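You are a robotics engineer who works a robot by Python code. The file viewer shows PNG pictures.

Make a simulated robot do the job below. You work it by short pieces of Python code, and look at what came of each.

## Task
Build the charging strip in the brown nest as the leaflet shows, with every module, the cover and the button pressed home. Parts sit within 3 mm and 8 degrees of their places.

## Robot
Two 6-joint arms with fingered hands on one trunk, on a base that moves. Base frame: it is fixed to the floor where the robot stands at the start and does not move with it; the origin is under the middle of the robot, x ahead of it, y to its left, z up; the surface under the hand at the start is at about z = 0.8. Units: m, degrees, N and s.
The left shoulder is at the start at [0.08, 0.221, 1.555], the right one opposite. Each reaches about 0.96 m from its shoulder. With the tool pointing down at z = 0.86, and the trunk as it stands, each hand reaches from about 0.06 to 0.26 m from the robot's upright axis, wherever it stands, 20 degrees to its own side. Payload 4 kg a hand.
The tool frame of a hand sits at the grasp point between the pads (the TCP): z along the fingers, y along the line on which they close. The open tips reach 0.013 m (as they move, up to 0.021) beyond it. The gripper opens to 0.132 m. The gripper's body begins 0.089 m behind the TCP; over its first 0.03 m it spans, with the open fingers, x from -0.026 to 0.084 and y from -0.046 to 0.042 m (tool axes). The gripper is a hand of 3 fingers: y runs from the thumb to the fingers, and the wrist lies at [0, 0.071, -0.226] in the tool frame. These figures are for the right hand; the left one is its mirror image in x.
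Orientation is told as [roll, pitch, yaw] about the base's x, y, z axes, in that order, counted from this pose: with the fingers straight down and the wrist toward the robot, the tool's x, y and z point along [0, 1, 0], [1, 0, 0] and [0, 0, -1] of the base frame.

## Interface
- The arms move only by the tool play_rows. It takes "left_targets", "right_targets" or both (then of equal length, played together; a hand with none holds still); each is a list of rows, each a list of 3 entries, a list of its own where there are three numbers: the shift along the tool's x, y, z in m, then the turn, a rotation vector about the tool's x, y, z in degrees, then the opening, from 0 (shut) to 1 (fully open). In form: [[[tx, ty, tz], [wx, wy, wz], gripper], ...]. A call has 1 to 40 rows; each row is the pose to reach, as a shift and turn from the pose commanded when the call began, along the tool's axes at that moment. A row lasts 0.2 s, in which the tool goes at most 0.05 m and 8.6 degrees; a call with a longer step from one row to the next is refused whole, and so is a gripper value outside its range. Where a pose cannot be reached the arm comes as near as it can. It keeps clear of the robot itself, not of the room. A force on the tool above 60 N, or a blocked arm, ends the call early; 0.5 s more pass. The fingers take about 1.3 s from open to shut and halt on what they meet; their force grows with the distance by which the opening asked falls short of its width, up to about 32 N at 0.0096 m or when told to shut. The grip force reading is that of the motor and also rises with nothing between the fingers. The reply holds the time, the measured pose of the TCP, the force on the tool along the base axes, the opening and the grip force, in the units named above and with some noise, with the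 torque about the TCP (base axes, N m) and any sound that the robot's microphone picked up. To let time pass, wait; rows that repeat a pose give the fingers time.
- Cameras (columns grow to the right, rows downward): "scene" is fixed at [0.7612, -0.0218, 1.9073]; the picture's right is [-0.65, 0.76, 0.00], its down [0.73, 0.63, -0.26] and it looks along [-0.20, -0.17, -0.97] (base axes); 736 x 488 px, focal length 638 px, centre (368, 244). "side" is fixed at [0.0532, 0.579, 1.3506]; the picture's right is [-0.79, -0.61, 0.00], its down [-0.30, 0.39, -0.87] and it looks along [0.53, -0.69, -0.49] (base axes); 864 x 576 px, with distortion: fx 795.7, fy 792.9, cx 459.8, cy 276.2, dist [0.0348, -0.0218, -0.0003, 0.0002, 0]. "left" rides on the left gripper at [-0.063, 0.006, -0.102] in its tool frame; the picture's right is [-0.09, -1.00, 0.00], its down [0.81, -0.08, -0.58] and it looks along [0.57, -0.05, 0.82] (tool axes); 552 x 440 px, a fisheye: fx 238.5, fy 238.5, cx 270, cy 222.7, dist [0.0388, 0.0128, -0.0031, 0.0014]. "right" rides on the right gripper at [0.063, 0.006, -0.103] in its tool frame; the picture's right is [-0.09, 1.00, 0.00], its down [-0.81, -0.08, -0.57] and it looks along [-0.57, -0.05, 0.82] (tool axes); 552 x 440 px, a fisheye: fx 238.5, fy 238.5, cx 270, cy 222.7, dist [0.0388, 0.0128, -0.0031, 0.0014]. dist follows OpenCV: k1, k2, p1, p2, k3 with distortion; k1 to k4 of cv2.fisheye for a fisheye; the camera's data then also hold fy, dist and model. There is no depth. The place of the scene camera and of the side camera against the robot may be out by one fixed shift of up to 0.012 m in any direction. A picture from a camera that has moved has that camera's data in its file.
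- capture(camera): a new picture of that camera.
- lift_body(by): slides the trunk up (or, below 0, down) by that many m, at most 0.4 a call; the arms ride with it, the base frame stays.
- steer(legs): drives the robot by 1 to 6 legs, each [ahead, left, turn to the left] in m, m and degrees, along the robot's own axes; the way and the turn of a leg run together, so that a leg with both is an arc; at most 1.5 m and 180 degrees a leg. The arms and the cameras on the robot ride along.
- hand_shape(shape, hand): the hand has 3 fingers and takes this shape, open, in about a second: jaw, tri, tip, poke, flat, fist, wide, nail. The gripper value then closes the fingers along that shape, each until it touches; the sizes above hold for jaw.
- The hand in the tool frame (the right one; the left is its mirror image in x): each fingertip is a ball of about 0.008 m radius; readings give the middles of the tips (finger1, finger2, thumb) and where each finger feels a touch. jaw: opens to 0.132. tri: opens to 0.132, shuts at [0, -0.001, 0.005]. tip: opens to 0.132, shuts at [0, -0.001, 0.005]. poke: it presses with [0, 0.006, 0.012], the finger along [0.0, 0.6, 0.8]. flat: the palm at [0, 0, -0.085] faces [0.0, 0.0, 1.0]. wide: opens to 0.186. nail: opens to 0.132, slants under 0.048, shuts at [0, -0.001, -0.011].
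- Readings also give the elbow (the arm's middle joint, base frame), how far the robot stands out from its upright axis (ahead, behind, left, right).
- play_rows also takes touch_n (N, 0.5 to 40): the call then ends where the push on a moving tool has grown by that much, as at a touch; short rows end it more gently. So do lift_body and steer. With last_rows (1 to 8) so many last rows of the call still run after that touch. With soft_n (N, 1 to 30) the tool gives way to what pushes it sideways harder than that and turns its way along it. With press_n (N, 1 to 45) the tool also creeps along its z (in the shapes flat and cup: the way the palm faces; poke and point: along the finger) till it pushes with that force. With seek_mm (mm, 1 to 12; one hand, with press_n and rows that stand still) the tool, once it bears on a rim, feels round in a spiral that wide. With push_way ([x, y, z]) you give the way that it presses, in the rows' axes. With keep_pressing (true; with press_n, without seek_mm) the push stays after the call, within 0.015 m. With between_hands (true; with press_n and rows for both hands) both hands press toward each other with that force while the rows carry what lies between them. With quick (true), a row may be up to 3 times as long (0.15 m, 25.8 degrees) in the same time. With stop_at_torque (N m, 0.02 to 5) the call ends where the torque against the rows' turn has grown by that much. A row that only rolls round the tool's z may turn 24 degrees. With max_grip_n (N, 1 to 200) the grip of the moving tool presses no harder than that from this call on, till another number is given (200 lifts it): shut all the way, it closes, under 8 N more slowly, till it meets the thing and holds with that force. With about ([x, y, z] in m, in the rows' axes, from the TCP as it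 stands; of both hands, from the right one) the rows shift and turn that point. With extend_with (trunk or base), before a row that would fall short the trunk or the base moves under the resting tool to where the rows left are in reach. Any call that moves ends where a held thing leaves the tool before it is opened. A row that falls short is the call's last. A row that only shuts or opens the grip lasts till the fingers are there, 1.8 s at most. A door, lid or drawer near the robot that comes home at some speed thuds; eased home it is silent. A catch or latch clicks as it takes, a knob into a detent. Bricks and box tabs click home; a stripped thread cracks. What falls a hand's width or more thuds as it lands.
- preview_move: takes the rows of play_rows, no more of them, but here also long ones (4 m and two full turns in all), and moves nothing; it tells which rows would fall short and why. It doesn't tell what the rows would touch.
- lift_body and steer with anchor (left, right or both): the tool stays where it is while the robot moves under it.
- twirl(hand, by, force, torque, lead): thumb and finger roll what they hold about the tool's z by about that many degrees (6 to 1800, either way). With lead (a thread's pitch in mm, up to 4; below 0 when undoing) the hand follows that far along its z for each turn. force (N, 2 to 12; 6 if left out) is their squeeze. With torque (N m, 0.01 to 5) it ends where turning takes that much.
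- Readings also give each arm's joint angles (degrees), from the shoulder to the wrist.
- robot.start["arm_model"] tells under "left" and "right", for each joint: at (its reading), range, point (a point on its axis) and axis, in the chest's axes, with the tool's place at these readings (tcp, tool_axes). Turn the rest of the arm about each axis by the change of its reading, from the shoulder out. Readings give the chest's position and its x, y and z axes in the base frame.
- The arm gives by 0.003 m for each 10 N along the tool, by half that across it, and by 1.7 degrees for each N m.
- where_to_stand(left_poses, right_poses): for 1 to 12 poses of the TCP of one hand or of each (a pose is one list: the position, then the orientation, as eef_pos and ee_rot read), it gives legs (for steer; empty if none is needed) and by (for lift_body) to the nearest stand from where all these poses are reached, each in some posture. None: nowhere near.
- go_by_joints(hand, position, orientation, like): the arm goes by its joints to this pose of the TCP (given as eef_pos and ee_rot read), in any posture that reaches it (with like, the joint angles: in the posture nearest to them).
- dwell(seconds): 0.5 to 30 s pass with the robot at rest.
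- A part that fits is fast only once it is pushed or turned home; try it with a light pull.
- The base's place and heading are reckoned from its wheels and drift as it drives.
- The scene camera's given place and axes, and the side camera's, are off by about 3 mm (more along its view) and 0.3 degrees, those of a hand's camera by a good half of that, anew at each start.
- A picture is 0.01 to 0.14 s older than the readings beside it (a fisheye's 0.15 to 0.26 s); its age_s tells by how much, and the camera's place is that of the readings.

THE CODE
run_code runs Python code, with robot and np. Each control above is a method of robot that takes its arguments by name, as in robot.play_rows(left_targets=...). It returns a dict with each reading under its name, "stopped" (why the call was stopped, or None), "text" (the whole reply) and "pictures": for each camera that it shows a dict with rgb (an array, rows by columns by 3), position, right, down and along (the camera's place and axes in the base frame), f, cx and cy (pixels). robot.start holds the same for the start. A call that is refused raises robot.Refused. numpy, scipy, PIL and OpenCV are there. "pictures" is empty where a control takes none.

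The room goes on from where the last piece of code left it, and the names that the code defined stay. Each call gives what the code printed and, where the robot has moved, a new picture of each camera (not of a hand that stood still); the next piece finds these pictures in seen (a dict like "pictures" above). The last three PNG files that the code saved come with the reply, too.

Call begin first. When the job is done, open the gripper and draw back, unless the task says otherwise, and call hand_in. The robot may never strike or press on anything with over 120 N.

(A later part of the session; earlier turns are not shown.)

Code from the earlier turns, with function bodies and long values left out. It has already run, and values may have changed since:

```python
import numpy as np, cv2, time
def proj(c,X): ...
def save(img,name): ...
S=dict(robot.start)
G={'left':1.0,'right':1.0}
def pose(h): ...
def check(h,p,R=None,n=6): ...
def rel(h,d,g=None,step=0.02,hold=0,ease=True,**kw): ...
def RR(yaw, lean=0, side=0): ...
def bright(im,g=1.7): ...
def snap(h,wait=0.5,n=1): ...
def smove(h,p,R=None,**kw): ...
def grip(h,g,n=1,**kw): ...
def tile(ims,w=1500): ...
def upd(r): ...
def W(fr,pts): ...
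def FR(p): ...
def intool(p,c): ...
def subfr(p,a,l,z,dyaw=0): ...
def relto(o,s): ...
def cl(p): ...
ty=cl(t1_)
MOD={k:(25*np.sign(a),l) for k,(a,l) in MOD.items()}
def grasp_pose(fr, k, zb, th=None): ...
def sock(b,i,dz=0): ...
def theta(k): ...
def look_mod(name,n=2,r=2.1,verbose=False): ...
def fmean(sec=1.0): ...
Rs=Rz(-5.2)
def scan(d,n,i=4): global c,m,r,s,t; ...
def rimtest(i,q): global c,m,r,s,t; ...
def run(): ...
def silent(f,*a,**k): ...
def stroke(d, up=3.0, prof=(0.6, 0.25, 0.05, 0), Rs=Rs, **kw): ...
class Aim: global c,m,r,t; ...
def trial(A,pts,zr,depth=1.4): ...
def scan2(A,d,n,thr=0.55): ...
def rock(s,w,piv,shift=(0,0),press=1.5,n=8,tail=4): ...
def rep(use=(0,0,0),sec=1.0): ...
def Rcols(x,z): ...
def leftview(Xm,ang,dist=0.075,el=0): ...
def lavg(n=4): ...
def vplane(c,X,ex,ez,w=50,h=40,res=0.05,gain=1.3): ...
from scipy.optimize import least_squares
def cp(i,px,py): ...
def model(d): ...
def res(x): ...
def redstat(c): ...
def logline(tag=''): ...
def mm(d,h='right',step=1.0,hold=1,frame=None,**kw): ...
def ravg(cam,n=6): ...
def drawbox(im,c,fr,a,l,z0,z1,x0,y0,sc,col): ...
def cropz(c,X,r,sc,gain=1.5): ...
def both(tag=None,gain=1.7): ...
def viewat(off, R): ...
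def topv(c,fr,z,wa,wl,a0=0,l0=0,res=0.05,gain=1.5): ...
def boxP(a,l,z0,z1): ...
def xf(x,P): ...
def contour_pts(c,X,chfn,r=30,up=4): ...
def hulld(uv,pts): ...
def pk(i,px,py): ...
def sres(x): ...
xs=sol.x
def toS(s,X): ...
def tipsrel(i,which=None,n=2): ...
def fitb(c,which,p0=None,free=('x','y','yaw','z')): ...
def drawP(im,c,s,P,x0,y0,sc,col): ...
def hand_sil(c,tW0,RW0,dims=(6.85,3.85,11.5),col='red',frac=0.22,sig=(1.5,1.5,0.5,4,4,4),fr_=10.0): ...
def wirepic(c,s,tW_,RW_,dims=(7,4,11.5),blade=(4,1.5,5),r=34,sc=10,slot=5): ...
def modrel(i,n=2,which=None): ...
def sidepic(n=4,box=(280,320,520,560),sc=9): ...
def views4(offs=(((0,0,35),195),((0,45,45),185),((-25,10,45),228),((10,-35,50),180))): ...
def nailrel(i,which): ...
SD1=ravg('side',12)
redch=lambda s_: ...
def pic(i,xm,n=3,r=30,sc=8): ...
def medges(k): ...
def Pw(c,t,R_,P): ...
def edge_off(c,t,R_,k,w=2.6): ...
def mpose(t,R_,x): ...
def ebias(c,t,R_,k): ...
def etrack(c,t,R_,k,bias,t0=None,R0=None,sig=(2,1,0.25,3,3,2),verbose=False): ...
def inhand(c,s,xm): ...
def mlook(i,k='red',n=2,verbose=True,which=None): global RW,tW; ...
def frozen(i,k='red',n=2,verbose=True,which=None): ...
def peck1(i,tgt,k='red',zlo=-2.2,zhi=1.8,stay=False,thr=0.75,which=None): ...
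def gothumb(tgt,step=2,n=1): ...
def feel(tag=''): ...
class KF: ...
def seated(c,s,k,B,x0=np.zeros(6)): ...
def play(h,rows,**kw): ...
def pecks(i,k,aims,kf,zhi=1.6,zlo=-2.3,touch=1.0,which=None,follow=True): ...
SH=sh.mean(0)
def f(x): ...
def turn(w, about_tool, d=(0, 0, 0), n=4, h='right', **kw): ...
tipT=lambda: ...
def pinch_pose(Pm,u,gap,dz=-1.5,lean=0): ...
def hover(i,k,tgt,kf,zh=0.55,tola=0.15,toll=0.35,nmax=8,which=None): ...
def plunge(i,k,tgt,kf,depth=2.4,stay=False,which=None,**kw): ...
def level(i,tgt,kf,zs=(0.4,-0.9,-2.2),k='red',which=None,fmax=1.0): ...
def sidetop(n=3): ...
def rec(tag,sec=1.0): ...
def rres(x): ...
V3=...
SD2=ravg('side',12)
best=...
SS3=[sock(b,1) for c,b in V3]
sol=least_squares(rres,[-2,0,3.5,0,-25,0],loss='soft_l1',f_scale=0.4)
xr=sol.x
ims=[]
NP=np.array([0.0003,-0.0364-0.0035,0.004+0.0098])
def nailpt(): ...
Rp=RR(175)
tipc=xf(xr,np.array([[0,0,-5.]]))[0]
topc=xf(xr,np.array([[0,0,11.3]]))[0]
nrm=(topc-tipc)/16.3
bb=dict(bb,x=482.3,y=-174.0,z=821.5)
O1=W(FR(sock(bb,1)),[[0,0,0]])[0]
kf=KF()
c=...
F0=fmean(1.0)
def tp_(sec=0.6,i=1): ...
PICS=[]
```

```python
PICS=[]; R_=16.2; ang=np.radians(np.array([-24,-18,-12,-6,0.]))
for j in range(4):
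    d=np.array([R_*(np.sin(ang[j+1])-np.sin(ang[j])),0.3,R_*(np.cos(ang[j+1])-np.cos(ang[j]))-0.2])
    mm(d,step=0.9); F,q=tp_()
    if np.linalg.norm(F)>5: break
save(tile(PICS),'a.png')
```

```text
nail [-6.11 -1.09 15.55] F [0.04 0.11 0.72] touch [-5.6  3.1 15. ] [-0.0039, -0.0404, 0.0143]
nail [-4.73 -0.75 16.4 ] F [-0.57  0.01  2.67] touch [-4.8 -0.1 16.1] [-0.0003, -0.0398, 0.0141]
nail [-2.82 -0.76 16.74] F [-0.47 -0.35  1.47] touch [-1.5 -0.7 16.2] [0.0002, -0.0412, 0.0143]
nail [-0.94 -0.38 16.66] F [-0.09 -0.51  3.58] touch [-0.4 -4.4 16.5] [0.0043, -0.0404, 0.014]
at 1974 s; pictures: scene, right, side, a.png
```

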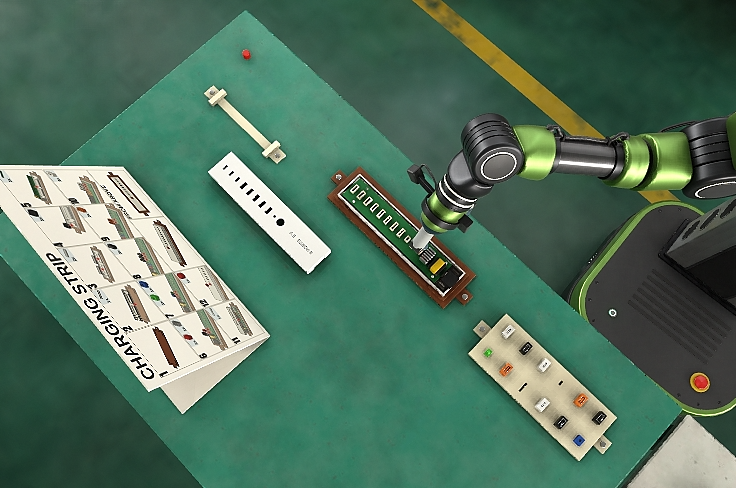

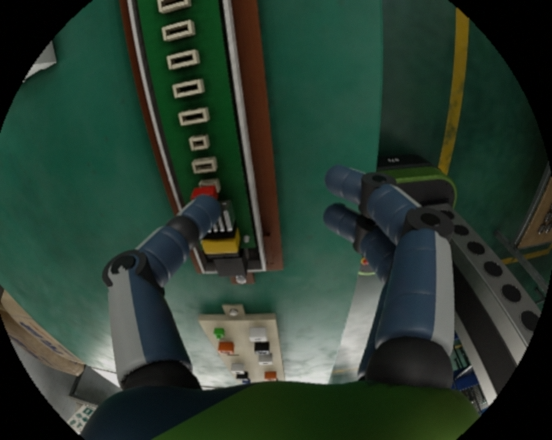

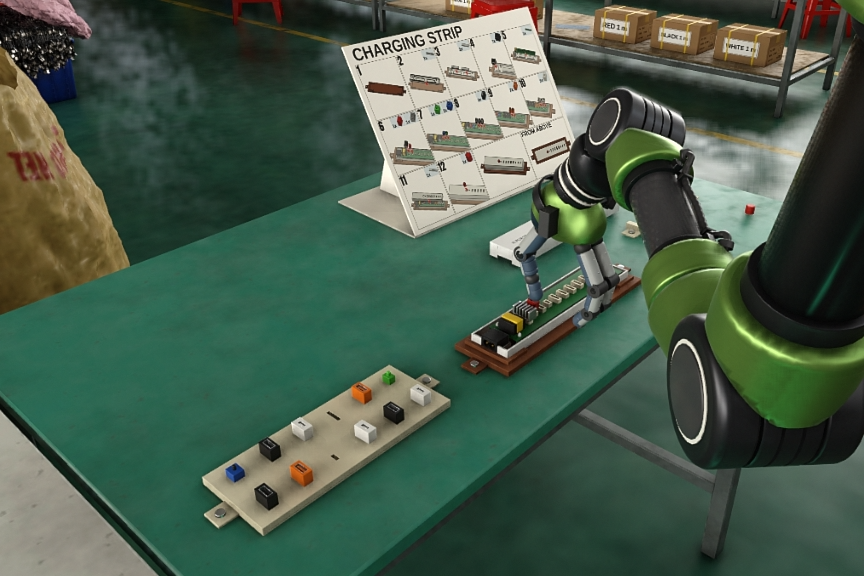

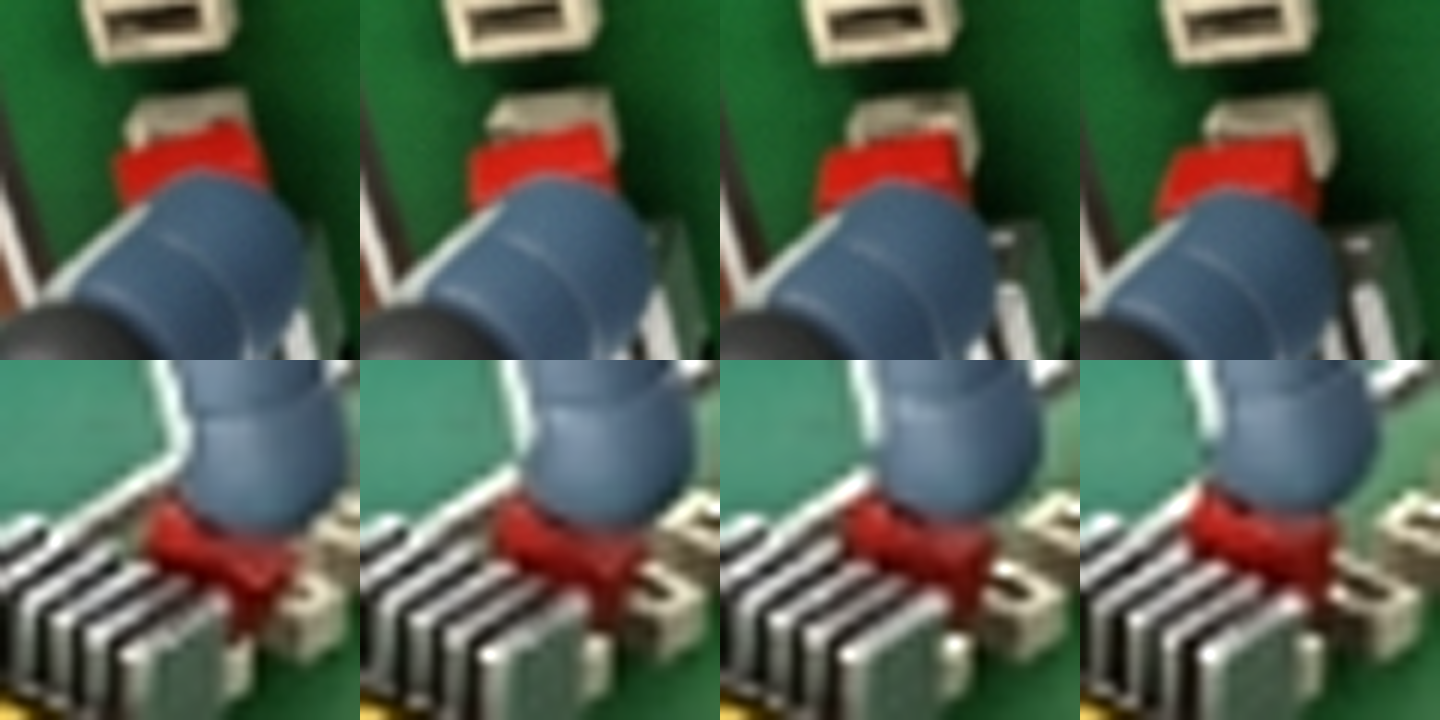

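```python
c=snap('right',n=5); b=fitb(c,range(2,10)); s=sock(b,1)
im,x0,y0=cropz(c,W(FR(s),[[0,0,8]])[0],26,14,1.9)
drawP(im,c,s,boxP(6.8,4,5.3,16.6),x0,y0,14,(0,255,0)); drawP(im,c,s,boxP(6.25,3.75,-5.65,0),x0,y0,14,(0,255,255))
sd=ravg('side',8); im2=np.ascontiguousarray(cv2.resize(bright(sd['rgb'][288:318,518:548],1.5),None,fx=24.27,fy=24.27,interpolation=cv2.INTER_CUBIC))[:728,:728]
# side-camera shift from the sink's top corners, as they now lie
uv=proj(sd,W(FR(s),xf(xs,boxP(xs[6],xs[7],0,xs[8]))))+SH
drawP(im2,sd,s,boxP(6.8,4,5.3,16.6),518-SH[0],288-SH[1],24.27,(0,255,0)); drawP(im2,sd,s,xf(xs,boxP(xs[6],xs[7],0,xs[8])),518-SH[0],288-SH[1],24.27,(255,255,0))
save(np.hstack([im[:728,:728],im2]),'a.png')
```

```text
at 1975 s; pictures: scene, side, a.png
```

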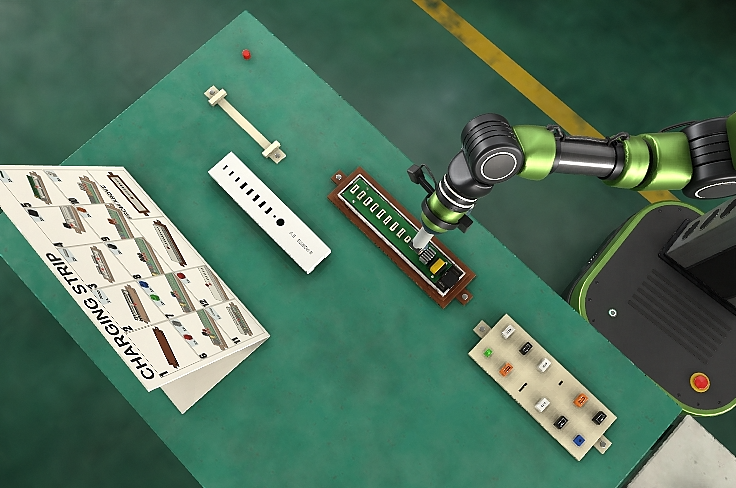

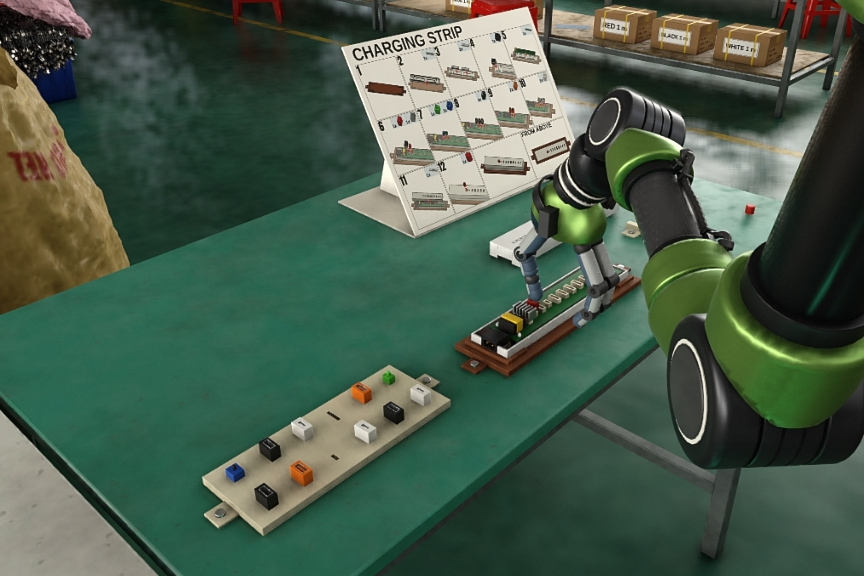

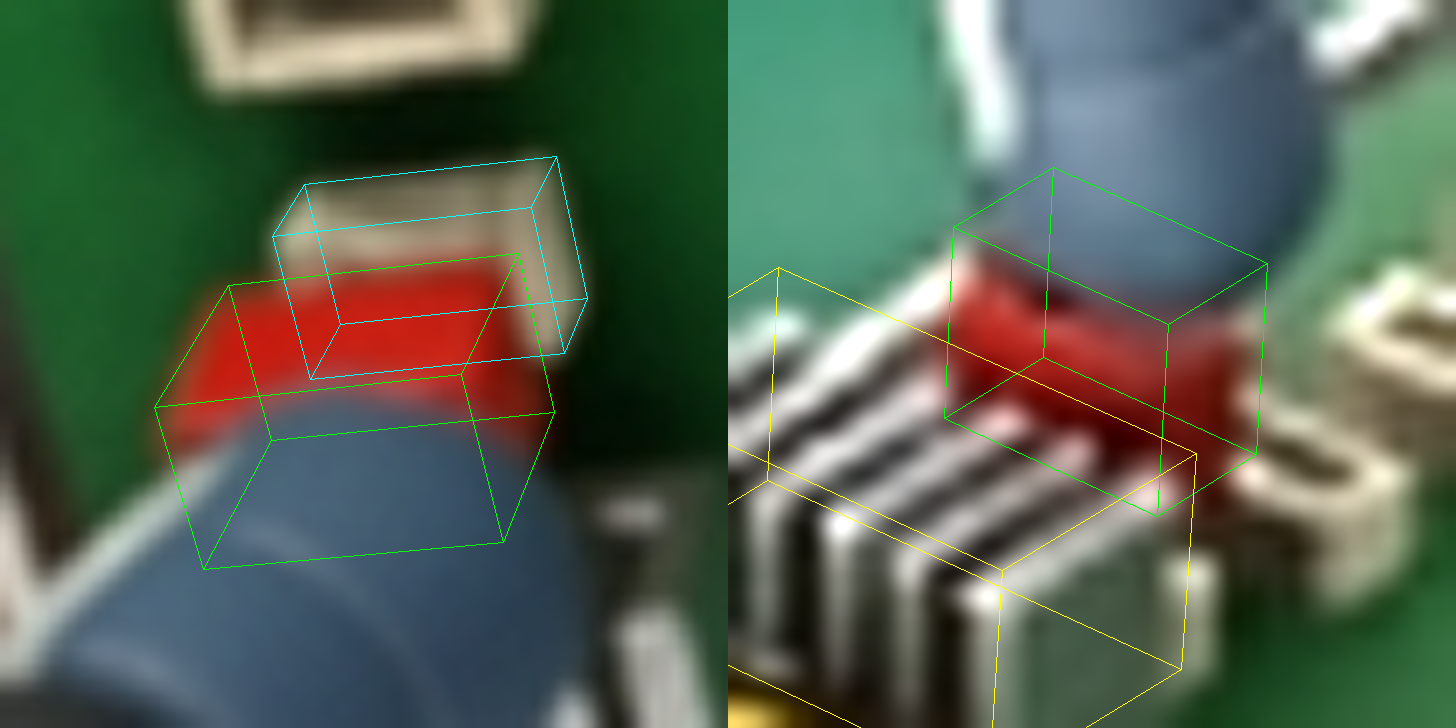

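```python
import inspect,time
PICS.clear()
F,q=tp_()
for it in range(3):
    mm([0,0,-0.8]); F,q=tp_()
    if F[2]>14: break
save(np.hstack(PICS),'p.png') if True else None
```

```text
nail [-1.38 -0.48 16.56] F [-0.49 -0.3   3.01] touch [-1.  -2.1 16.5] [0.0019, -0.0403, 0.0139]
nail [-1.43 -0.6  16.32] F [-0.44 -0.47  3.94] touch [-2.  -0.6 16.2] [0.0003, -0.0393, 0.0139]
nail [-1.06 -0.64 16.3 ] F [-1.13 -0.05  4.95] touch [-0.6  0.1 16.7] [-0.0004, -0.0404, 0.0134]
nail [-1.26 -0.67 16.32] F [-1.58  0.19  5.67] touch [-1.6 -0.6 15.3] [0.0002, -0.0395, 0.0148]
at 1981 s; pictures: scene, side, p.png
```

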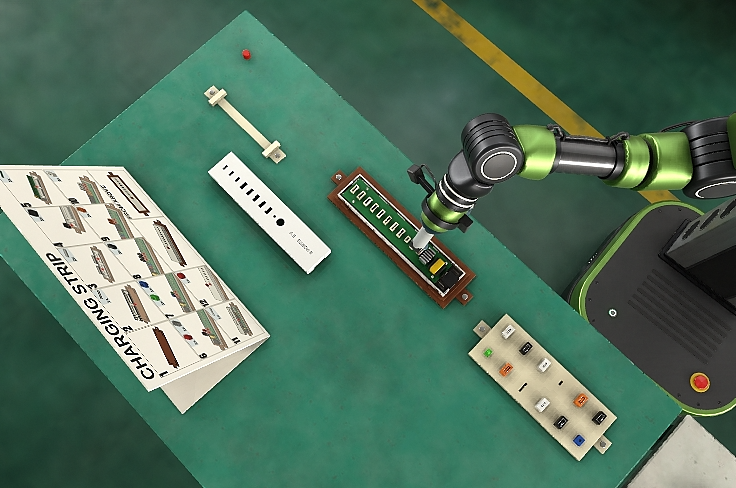

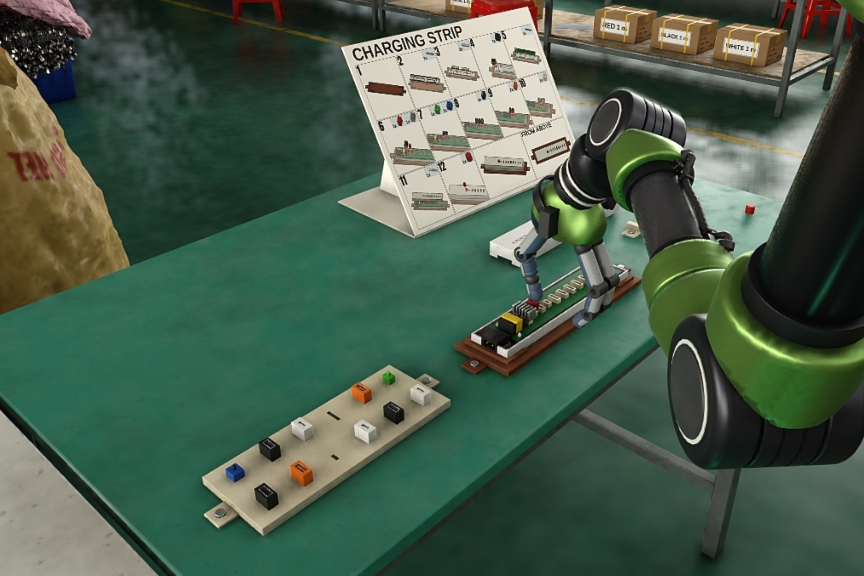

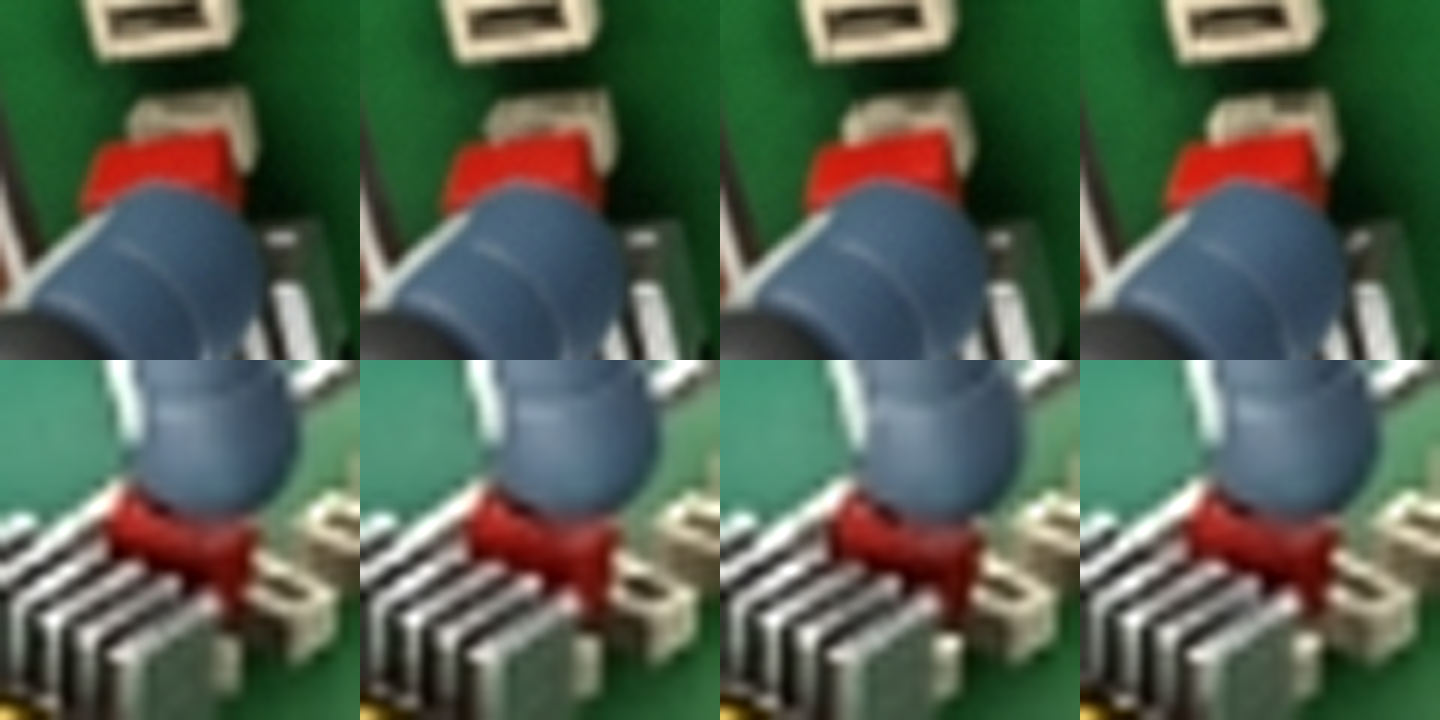

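```python
PICS.clear()
for it in range(4):
    mm([0,0,-1.0]); F,q=tp_(); print('   ',S['right_fingertips'][2],S.get('right_opening'))
    if F[2]>14 or q[2]<12.3 or abs(q[0])>4 or abs(q[1])>2.5: break
save(np.hstack(PICS),'p.png')
```

```text
nail [-1.27 -0.67 16.12] F [-1.26  0.23  6.54] touch [-1.2  0.2 15.3] [-0.0006, -0.04, 0.0146]
    [0.0003, -0.0368, 0.0046] 0.0557
nail [-1.6  -0.57 15.43] F [-1.49  0.03  8.33] touch [-1.2 -1.5 14.8] [0.0012, -0.0403, 0.0144]
    [0.0006, -0.0352, 0.0047] 0.054
nail [ 1.18 -0.87 13.94] F [-1.51  0.05  8.4 ] touch [ 4.7 -0.1 13.4] [-0.0005, -0.0434, 0.0144]
    [-0.0003, -0.0396, 0.0037] 0.0586
nail [-0.38 -0.98 14.17] F [1.35 0.7  8.43] touch [-2.   0.4 13.4] [-0.0011, -0.0383, 0.0145]
    [0.0003, -0.0363, 0.0041] 0.0542
at 1988 s; pictures: scene, side, p.png
```

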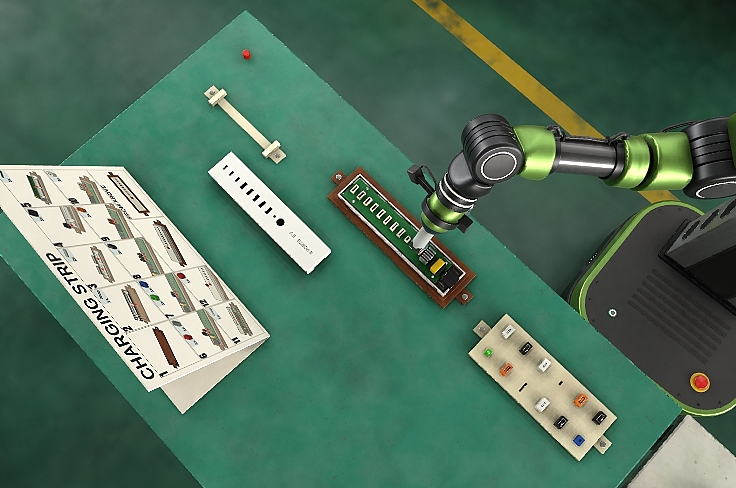

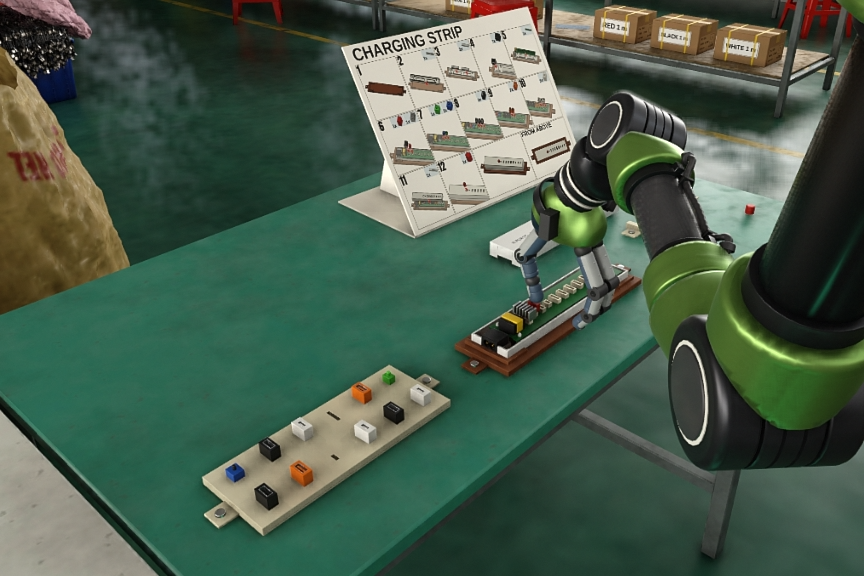

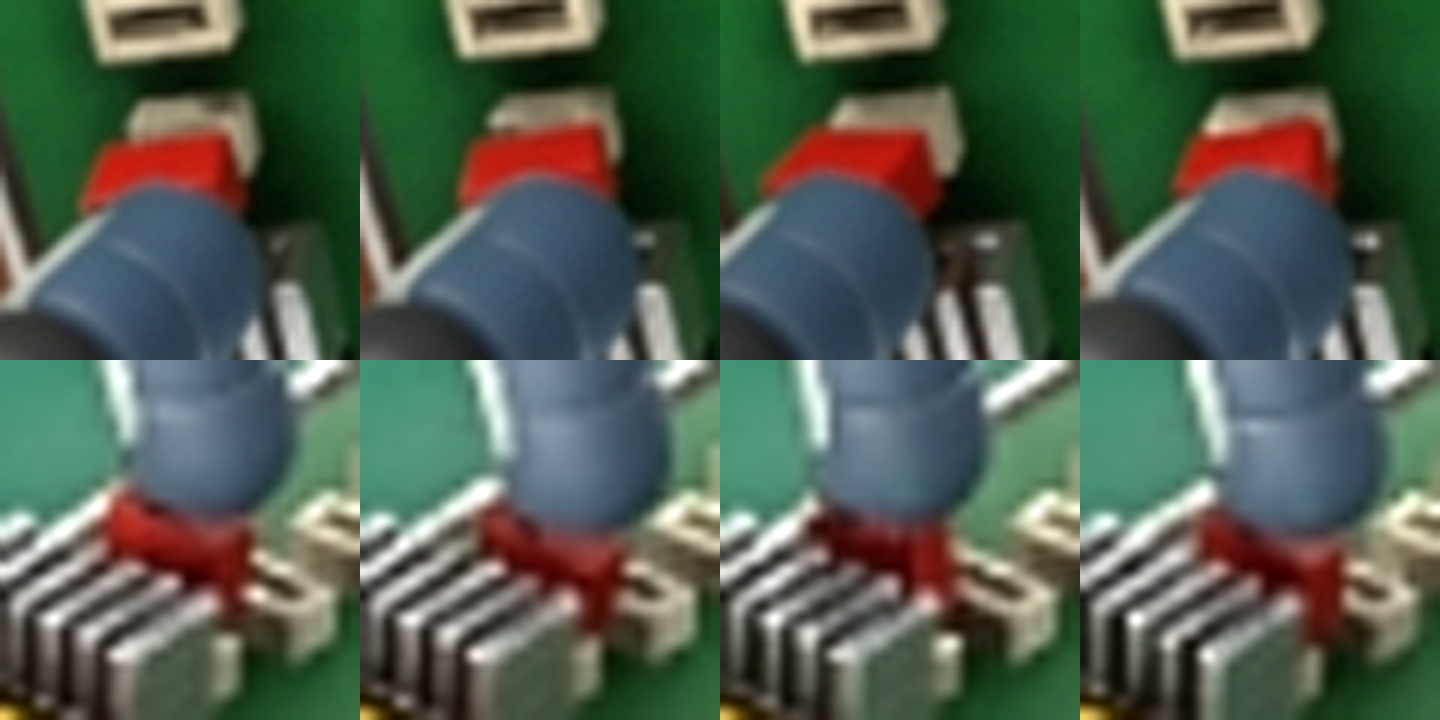

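```python
PICS.clear()
F,q=tp_()
for it in range(3):
    mm([0,0,-0.8]); F,q=tp_(); print('   ',S['right_fingertips'][2],S.get('right_opening'))
    if F[2]>16 or q[2]<11.8 or abs(q[0])>4 or abs(q[1])>2.8: break
save(np.hstack(PICS),'p.png')
```

```text
>> heard: snap
nail [-0.24 -0.79 13.79] F [-0.87 -0.19  8.69] touch [-1.2 -0.9 13.5] [0.0004, -0.0389, 0.0141]
nail [-0.29 -0.72 12.74] F [-0.7  -0.54  6.27] touch [-1.8 -1.5 12.6] [0.0011, -0.0384, 0.0139]
    [-0.0004, -0.0364, 0.0039] 0.0548
nail [ 0.51 -0.7  12.23] F [ 0.2  -0.77  8.38] touch [ 1.6 -1.2 11.9] [0.0008, -0.041, 0.0141]
    [0.0, -0.0372, 0.0049] 0.0557
nail [-0.28 -0.79 12.19] F [0.34 0.16 8.1 ] touch [-0.2 -0.4 12.1] [-0.0001, -0.04, 0.0139]
    [0.0, -0.0372, 0.0049] 0.0545
at 1995 s; pictures: scene, side, p.png
```

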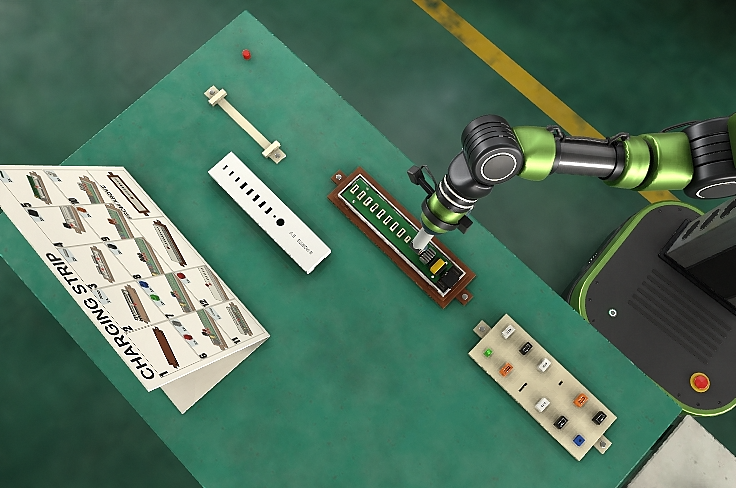

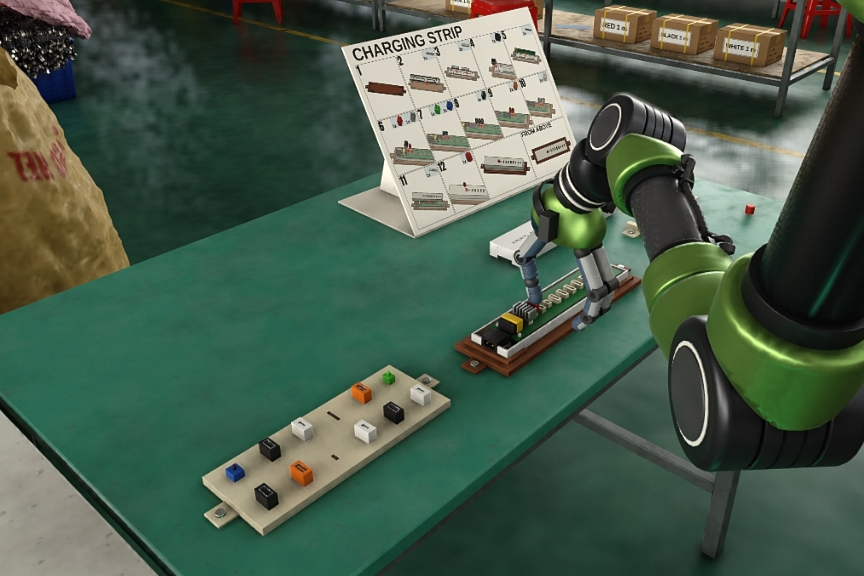

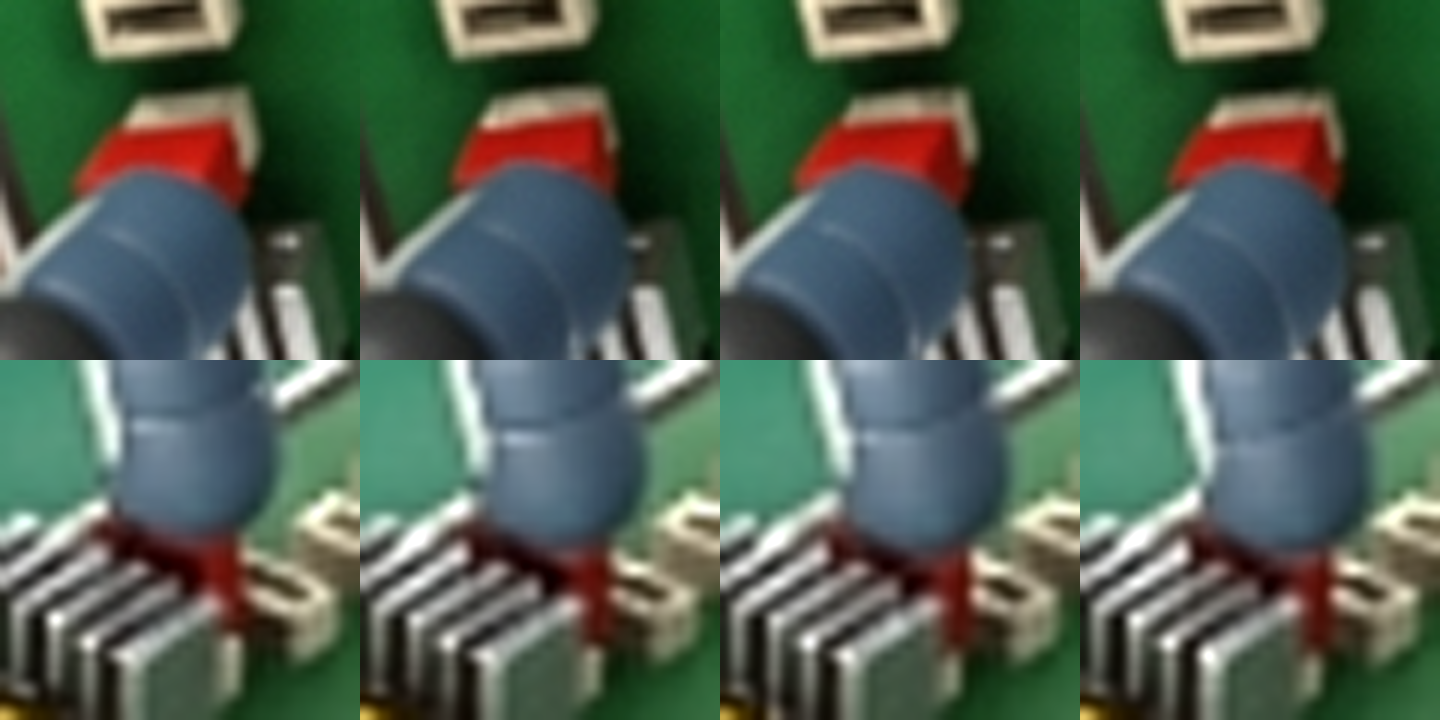

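```python
PICS.clear()
for it in range(2):
    mm([0,0,-1.2]); F,q=tp_()
mm([0,0,14],step=1.5); F,q=tp_()
mm([0,0,25],step=5)
c=snap('right',n=2); b=fitb(c,range(2,10)); s=sock(b,1)
PICS.append(np.vstack([cropz(c,W(FR(s),[[-2,0,9]])[0],30,6,1.9)[0],sidepic(3,box=(288,318,518,548),sc=12)]))
save(np.hstack(PICS),'p.png')
```

```text
nail [-0.38 -0.82 11.59] F [-0.55  0.28 10.67] touch [ 0.4 -0.6 10.8] [0.0001, -0.0407, 0.0146]
nail [ 0.43 -0.77 11.31] F [-0.87 -0.03 13.49] touch [ 0.4 -1.1 12.2] [0.0006, -0.0399, 0.0129]
nail [-1.54 -0.42 17.53] F [ 0.04 -0.25  0.27] touch None None
at 2004 s; pictures: scene, right, side, p.png
```

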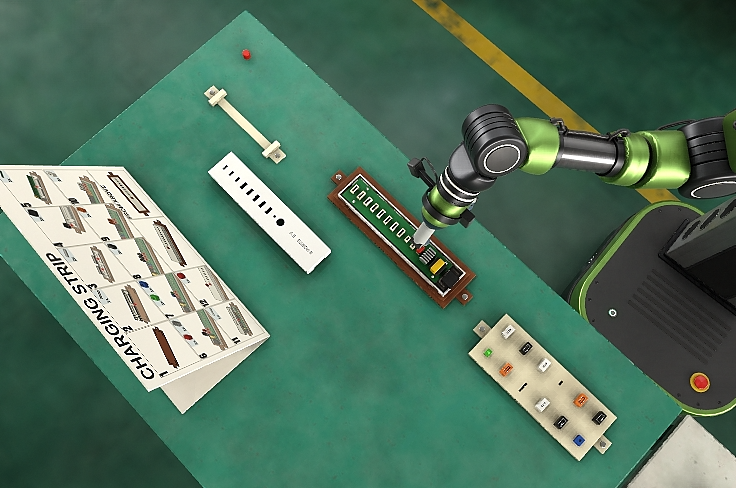

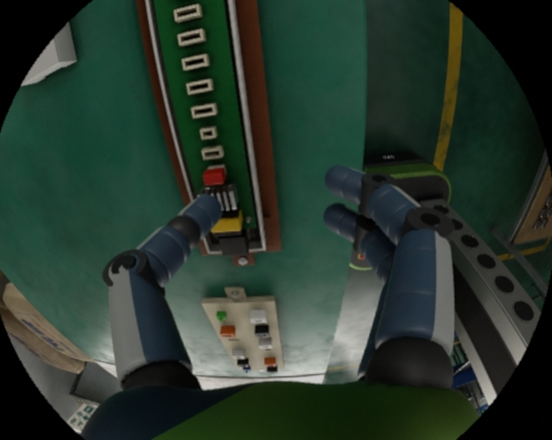

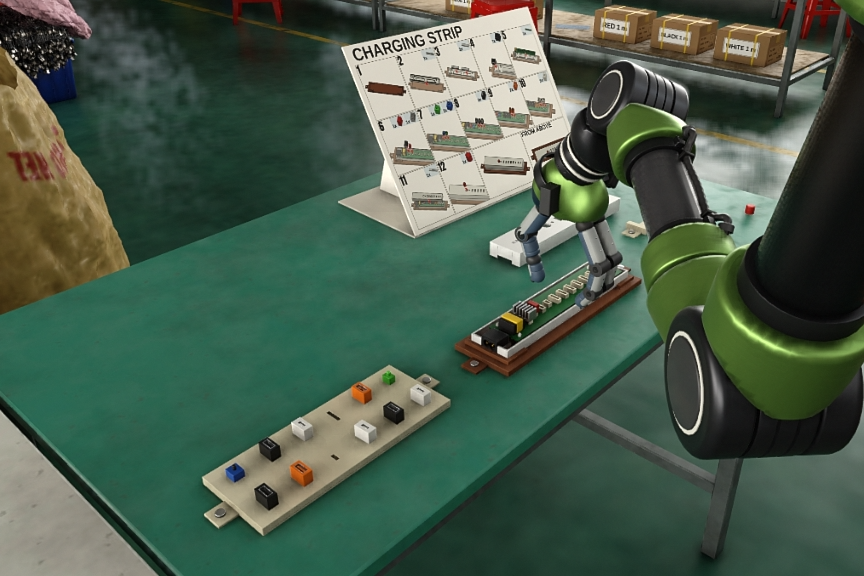

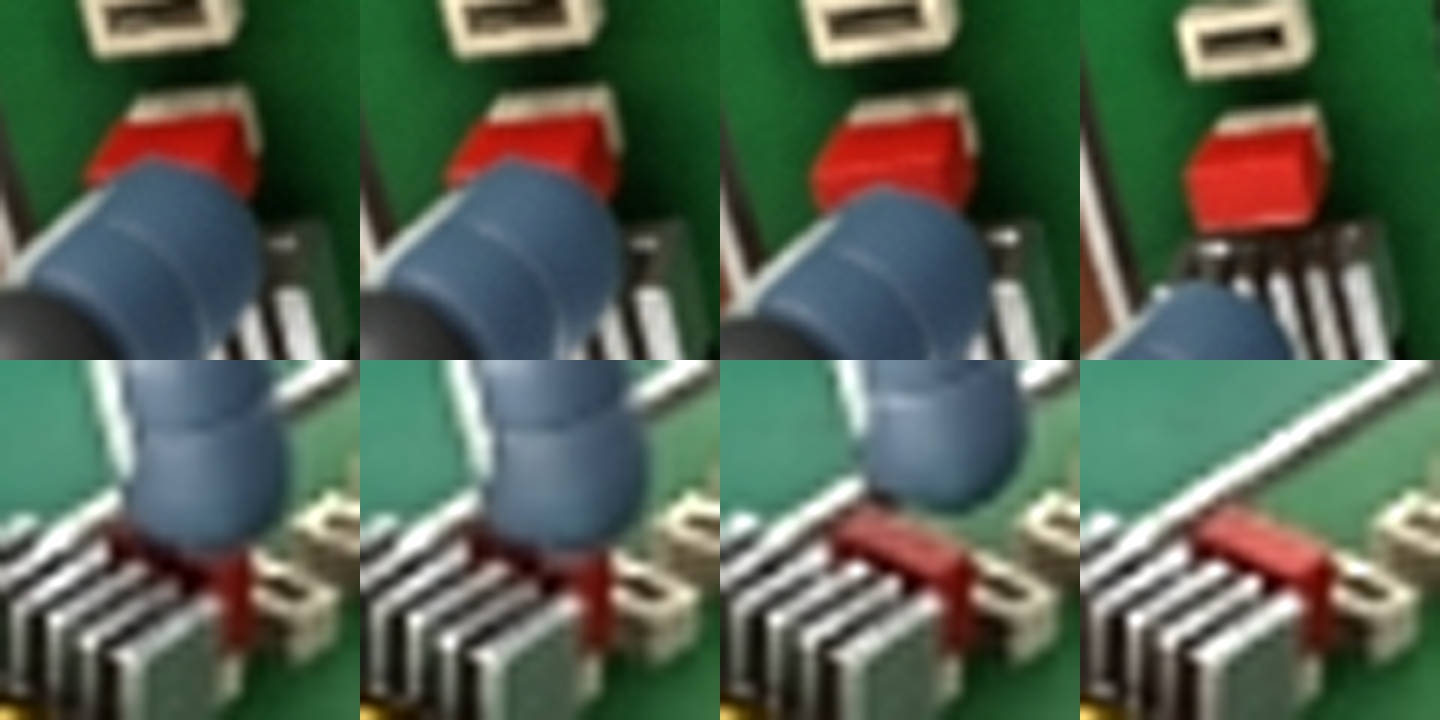

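```python
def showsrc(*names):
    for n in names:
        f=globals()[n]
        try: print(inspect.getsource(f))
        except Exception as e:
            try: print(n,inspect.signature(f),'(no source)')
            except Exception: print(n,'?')
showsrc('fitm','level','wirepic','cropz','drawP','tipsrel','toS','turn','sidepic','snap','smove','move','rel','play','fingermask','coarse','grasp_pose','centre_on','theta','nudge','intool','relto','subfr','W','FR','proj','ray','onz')
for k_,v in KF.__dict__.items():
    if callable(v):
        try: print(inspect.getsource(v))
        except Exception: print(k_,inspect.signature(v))
```

```text
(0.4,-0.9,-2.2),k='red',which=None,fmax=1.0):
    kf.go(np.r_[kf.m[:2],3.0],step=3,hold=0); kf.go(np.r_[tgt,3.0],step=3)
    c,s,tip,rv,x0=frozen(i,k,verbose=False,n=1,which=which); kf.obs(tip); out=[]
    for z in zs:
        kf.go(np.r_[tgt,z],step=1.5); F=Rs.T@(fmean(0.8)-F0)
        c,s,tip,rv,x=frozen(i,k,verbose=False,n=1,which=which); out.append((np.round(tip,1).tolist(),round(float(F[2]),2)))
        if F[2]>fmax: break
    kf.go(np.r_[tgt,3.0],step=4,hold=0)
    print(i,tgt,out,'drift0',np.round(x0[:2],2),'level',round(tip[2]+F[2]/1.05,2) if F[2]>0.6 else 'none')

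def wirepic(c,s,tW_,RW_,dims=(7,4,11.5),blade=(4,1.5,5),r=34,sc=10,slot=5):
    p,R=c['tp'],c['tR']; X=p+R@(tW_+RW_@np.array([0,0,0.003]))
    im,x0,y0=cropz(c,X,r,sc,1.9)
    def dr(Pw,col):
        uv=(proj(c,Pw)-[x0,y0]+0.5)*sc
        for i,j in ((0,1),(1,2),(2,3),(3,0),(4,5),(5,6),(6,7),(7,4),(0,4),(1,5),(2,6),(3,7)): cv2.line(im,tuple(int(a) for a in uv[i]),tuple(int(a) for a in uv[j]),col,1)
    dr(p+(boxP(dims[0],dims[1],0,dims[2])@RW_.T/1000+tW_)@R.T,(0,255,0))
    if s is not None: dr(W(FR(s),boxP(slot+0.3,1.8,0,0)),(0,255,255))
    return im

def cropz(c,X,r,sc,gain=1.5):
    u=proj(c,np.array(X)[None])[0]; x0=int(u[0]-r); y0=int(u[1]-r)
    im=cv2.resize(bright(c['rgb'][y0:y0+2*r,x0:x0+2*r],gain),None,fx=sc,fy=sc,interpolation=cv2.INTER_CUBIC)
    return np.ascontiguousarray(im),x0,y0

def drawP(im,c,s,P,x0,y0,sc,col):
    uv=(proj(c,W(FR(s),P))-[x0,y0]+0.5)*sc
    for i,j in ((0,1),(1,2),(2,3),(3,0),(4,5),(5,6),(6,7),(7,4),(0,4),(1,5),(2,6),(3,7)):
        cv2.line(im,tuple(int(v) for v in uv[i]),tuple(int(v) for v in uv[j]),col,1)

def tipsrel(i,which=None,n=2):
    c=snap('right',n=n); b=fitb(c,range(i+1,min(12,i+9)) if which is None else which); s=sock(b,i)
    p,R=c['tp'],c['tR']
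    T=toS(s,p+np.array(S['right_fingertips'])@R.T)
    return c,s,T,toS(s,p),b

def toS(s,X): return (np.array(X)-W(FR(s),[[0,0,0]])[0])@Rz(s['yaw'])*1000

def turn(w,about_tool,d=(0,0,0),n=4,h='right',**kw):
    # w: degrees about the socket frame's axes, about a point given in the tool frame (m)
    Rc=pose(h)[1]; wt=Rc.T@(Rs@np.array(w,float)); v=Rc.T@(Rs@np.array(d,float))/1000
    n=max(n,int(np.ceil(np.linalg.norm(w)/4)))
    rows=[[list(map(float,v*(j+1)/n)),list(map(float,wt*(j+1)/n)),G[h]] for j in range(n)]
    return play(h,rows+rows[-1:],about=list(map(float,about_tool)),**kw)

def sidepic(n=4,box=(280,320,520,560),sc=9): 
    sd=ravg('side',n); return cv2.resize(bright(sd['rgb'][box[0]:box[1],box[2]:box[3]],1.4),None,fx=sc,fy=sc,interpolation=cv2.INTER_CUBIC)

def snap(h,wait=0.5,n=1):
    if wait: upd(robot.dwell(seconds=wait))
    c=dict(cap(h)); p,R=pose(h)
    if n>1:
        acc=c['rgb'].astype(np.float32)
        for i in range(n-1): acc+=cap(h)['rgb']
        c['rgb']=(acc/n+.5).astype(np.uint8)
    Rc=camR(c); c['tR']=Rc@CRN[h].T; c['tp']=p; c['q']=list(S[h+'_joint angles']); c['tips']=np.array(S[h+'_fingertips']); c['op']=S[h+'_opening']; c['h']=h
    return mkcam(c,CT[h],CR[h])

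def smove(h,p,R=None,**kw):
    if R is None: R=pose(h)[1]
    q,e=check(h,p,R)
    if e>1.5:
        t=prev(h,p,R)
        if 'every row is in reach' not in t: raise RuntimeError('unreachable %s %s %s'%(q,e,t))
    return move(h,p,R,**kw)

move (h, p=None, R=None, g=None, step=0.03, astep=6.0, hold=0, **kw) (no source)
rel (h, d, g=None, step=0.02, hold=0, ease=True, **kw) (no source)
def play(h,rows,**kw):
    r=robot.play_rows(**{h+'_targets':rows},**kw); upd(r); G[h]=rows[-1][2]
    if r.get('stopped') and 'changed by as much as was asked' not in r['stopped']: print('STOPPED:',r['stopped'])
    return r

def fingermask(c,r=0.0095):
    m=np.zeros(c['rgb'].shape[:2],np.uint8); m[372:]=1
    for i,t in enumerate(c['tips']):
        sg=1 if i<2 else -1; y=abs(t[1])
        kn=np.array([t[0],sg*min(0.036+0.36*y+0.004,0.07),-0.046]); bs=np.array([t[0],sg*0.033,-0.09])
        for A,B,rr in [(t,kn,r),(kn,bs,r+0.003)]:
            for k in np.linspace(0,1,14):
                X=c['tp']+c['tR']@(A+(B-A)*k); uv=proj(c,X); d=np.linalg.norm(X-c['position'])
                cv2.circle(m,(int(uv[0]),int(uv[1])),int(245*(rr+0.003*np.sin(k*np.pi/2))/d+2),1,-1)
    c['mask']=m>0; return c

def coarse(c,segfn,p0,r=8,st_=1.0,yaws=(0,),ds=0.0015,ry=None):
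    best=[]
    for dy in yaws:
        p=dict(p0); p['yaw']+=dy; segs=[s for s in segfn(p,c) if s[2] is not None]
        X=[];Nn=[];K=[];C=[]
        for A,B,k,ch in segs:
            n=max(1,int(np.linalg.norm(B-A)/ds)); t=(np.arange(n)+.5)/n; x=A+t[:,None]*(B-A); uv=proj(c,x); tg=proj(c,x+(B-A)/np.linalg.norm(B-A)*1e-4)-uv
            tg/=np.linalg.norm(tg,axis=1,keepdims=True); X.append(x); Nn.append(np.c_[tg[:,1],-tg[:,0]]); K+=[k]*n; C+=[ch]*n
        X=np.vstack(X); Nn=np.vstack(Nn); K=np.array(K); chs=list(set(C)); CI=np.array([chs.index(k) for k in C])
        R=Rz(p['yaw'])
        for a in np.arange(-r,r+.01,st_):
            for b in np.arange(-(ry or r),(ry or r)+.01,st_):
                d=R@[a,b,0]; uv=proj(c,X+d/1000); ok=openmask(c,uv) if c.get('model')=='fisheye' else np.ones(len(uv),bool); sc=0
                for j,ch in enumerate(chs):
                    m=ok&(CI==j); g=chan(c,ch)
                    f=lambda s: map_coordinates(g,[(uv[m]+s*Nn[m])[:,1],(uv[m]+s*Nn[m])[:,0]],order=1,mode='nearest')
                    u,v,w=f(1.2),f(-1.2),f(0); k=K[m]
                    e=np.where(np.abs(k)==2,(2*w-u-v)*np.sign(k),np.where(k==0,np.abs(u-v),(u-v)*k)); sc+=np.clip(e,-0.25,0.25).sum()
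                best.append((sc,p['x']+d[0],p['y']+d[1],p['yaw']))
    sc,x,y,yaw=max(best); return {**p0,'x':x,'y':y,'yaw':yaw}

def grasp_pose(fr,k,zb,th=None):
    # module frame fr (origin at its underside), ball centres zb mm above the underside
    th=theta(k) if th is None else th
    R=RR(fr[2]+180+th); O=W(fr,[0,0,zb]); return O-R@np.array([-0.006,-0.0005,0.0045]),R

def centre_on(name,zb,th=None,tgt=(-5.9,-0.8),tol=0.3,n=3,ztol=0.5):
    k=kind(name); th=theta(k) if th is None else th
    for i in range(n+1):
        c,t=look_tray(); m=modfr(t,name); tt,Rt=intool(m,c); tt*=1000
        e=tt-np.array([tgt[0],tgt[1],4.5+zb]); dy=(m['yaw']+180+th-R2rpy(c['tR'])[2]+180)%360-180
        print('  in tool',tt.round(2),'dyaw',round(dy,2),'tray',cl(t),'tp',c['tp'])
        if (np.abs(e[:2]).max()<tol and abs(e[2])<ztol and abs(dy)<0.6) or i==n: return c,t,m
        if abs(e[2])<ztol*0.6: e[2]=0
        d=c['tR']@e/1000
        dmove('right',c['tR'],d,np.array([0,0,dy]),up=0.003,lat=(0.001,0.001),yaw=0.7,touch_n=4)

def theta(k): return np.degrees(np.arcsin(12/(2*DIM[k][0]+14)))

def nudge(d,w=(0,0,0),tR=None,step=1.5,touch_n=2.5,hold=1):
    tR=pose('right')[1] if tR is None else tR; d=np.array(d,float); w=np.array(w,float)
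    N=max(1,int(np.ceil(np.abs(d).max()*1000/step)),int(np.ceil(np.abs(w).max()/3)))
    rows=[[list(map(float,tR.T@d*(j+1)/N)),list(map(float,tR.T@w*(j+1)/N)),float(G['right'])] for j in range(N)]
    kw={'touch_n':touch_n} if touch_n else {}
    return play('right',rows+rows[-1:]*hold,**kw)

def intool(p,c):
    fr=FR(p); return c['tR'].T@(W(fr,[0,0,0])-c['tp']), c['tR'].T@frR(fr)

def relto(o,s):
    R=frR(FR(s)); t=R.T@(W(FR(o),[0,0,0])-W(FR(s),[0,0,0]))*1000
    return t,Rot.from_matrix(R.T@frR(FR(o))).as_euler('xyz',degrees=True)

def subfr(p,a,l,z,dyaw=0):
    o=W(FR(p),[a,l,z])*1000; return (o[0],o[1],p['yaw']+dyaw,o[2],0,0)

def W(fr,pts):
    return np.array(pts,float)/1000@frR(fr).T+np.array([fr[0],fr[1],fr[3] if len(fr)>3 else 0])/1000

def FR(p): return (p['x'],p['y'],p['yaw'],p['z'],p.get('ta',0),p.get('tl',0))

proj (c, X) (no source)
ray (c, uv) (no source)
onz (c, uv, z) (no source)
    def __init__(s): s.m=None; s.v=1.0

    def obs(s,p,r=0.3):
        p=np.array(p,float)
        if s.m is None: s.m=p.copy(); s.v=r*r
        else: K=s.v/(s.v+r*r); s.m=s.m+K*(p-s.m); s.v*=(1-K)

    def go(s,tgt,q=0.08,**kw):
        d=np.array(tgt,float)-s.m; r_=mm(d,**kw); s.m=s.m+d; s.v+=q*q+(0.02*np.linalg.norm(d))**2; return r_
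at 2004 s; pictures: none, as the robot has not moved
```

```python
print(pose('right')[0],G)
p0=pose('right')[0]; rel('right',[0,0,0.89-p0[2]],step=0.012)
k='blue'; fr=subfr(ty,*MOD['blue'],0); p,R=grasp_pose(fr,k,9.7)
print(theta(k),check('right',p,R))
smove('right',np.r_[p[:2],0.89],R,g=0.16,step=0.035); smove('right',p+[0,0,0.022],R,step=0.01,hold=1)
c,t,m=look_mod('blue',n=4); print(cl(t),cl(m),relto(m,t)[0],intool(m,c)[0]*1000)
im,x0,y0=cropz(c,W(FR(m),[[0,0,6]])[0],40,9,1.9); im2=im.copy(); drawP(im2,c,m,boxP(6.8,5.8,0,8.2),x0,y0,9,(0,255,0))
save(np.hstack([im,im2]),'p.png')
```

```text
[ 0.4465 -0.124   0.8836] {'left': 1.0, 'right': 0.42}
25.771461740550663 (array([ -4.4,   5.6,   0. ,  95.6,  12.4, -63.1, 160.9]), 5.4018754370236e-13)
{'x': 532.41, 'y': 172.74, 'yaw': -5.22, 'z': 810.67, 'W': 48.2, 'L': 122.31} {'x': 566.29, 'y': 270.17, 'yaw': -4.45, 'z': 810.67} [ 24.88   100.1147   0.    ] [-6.8567 -1.6333 35.6722]
at 2011 s; pictures: scene, right, side, p.png
```

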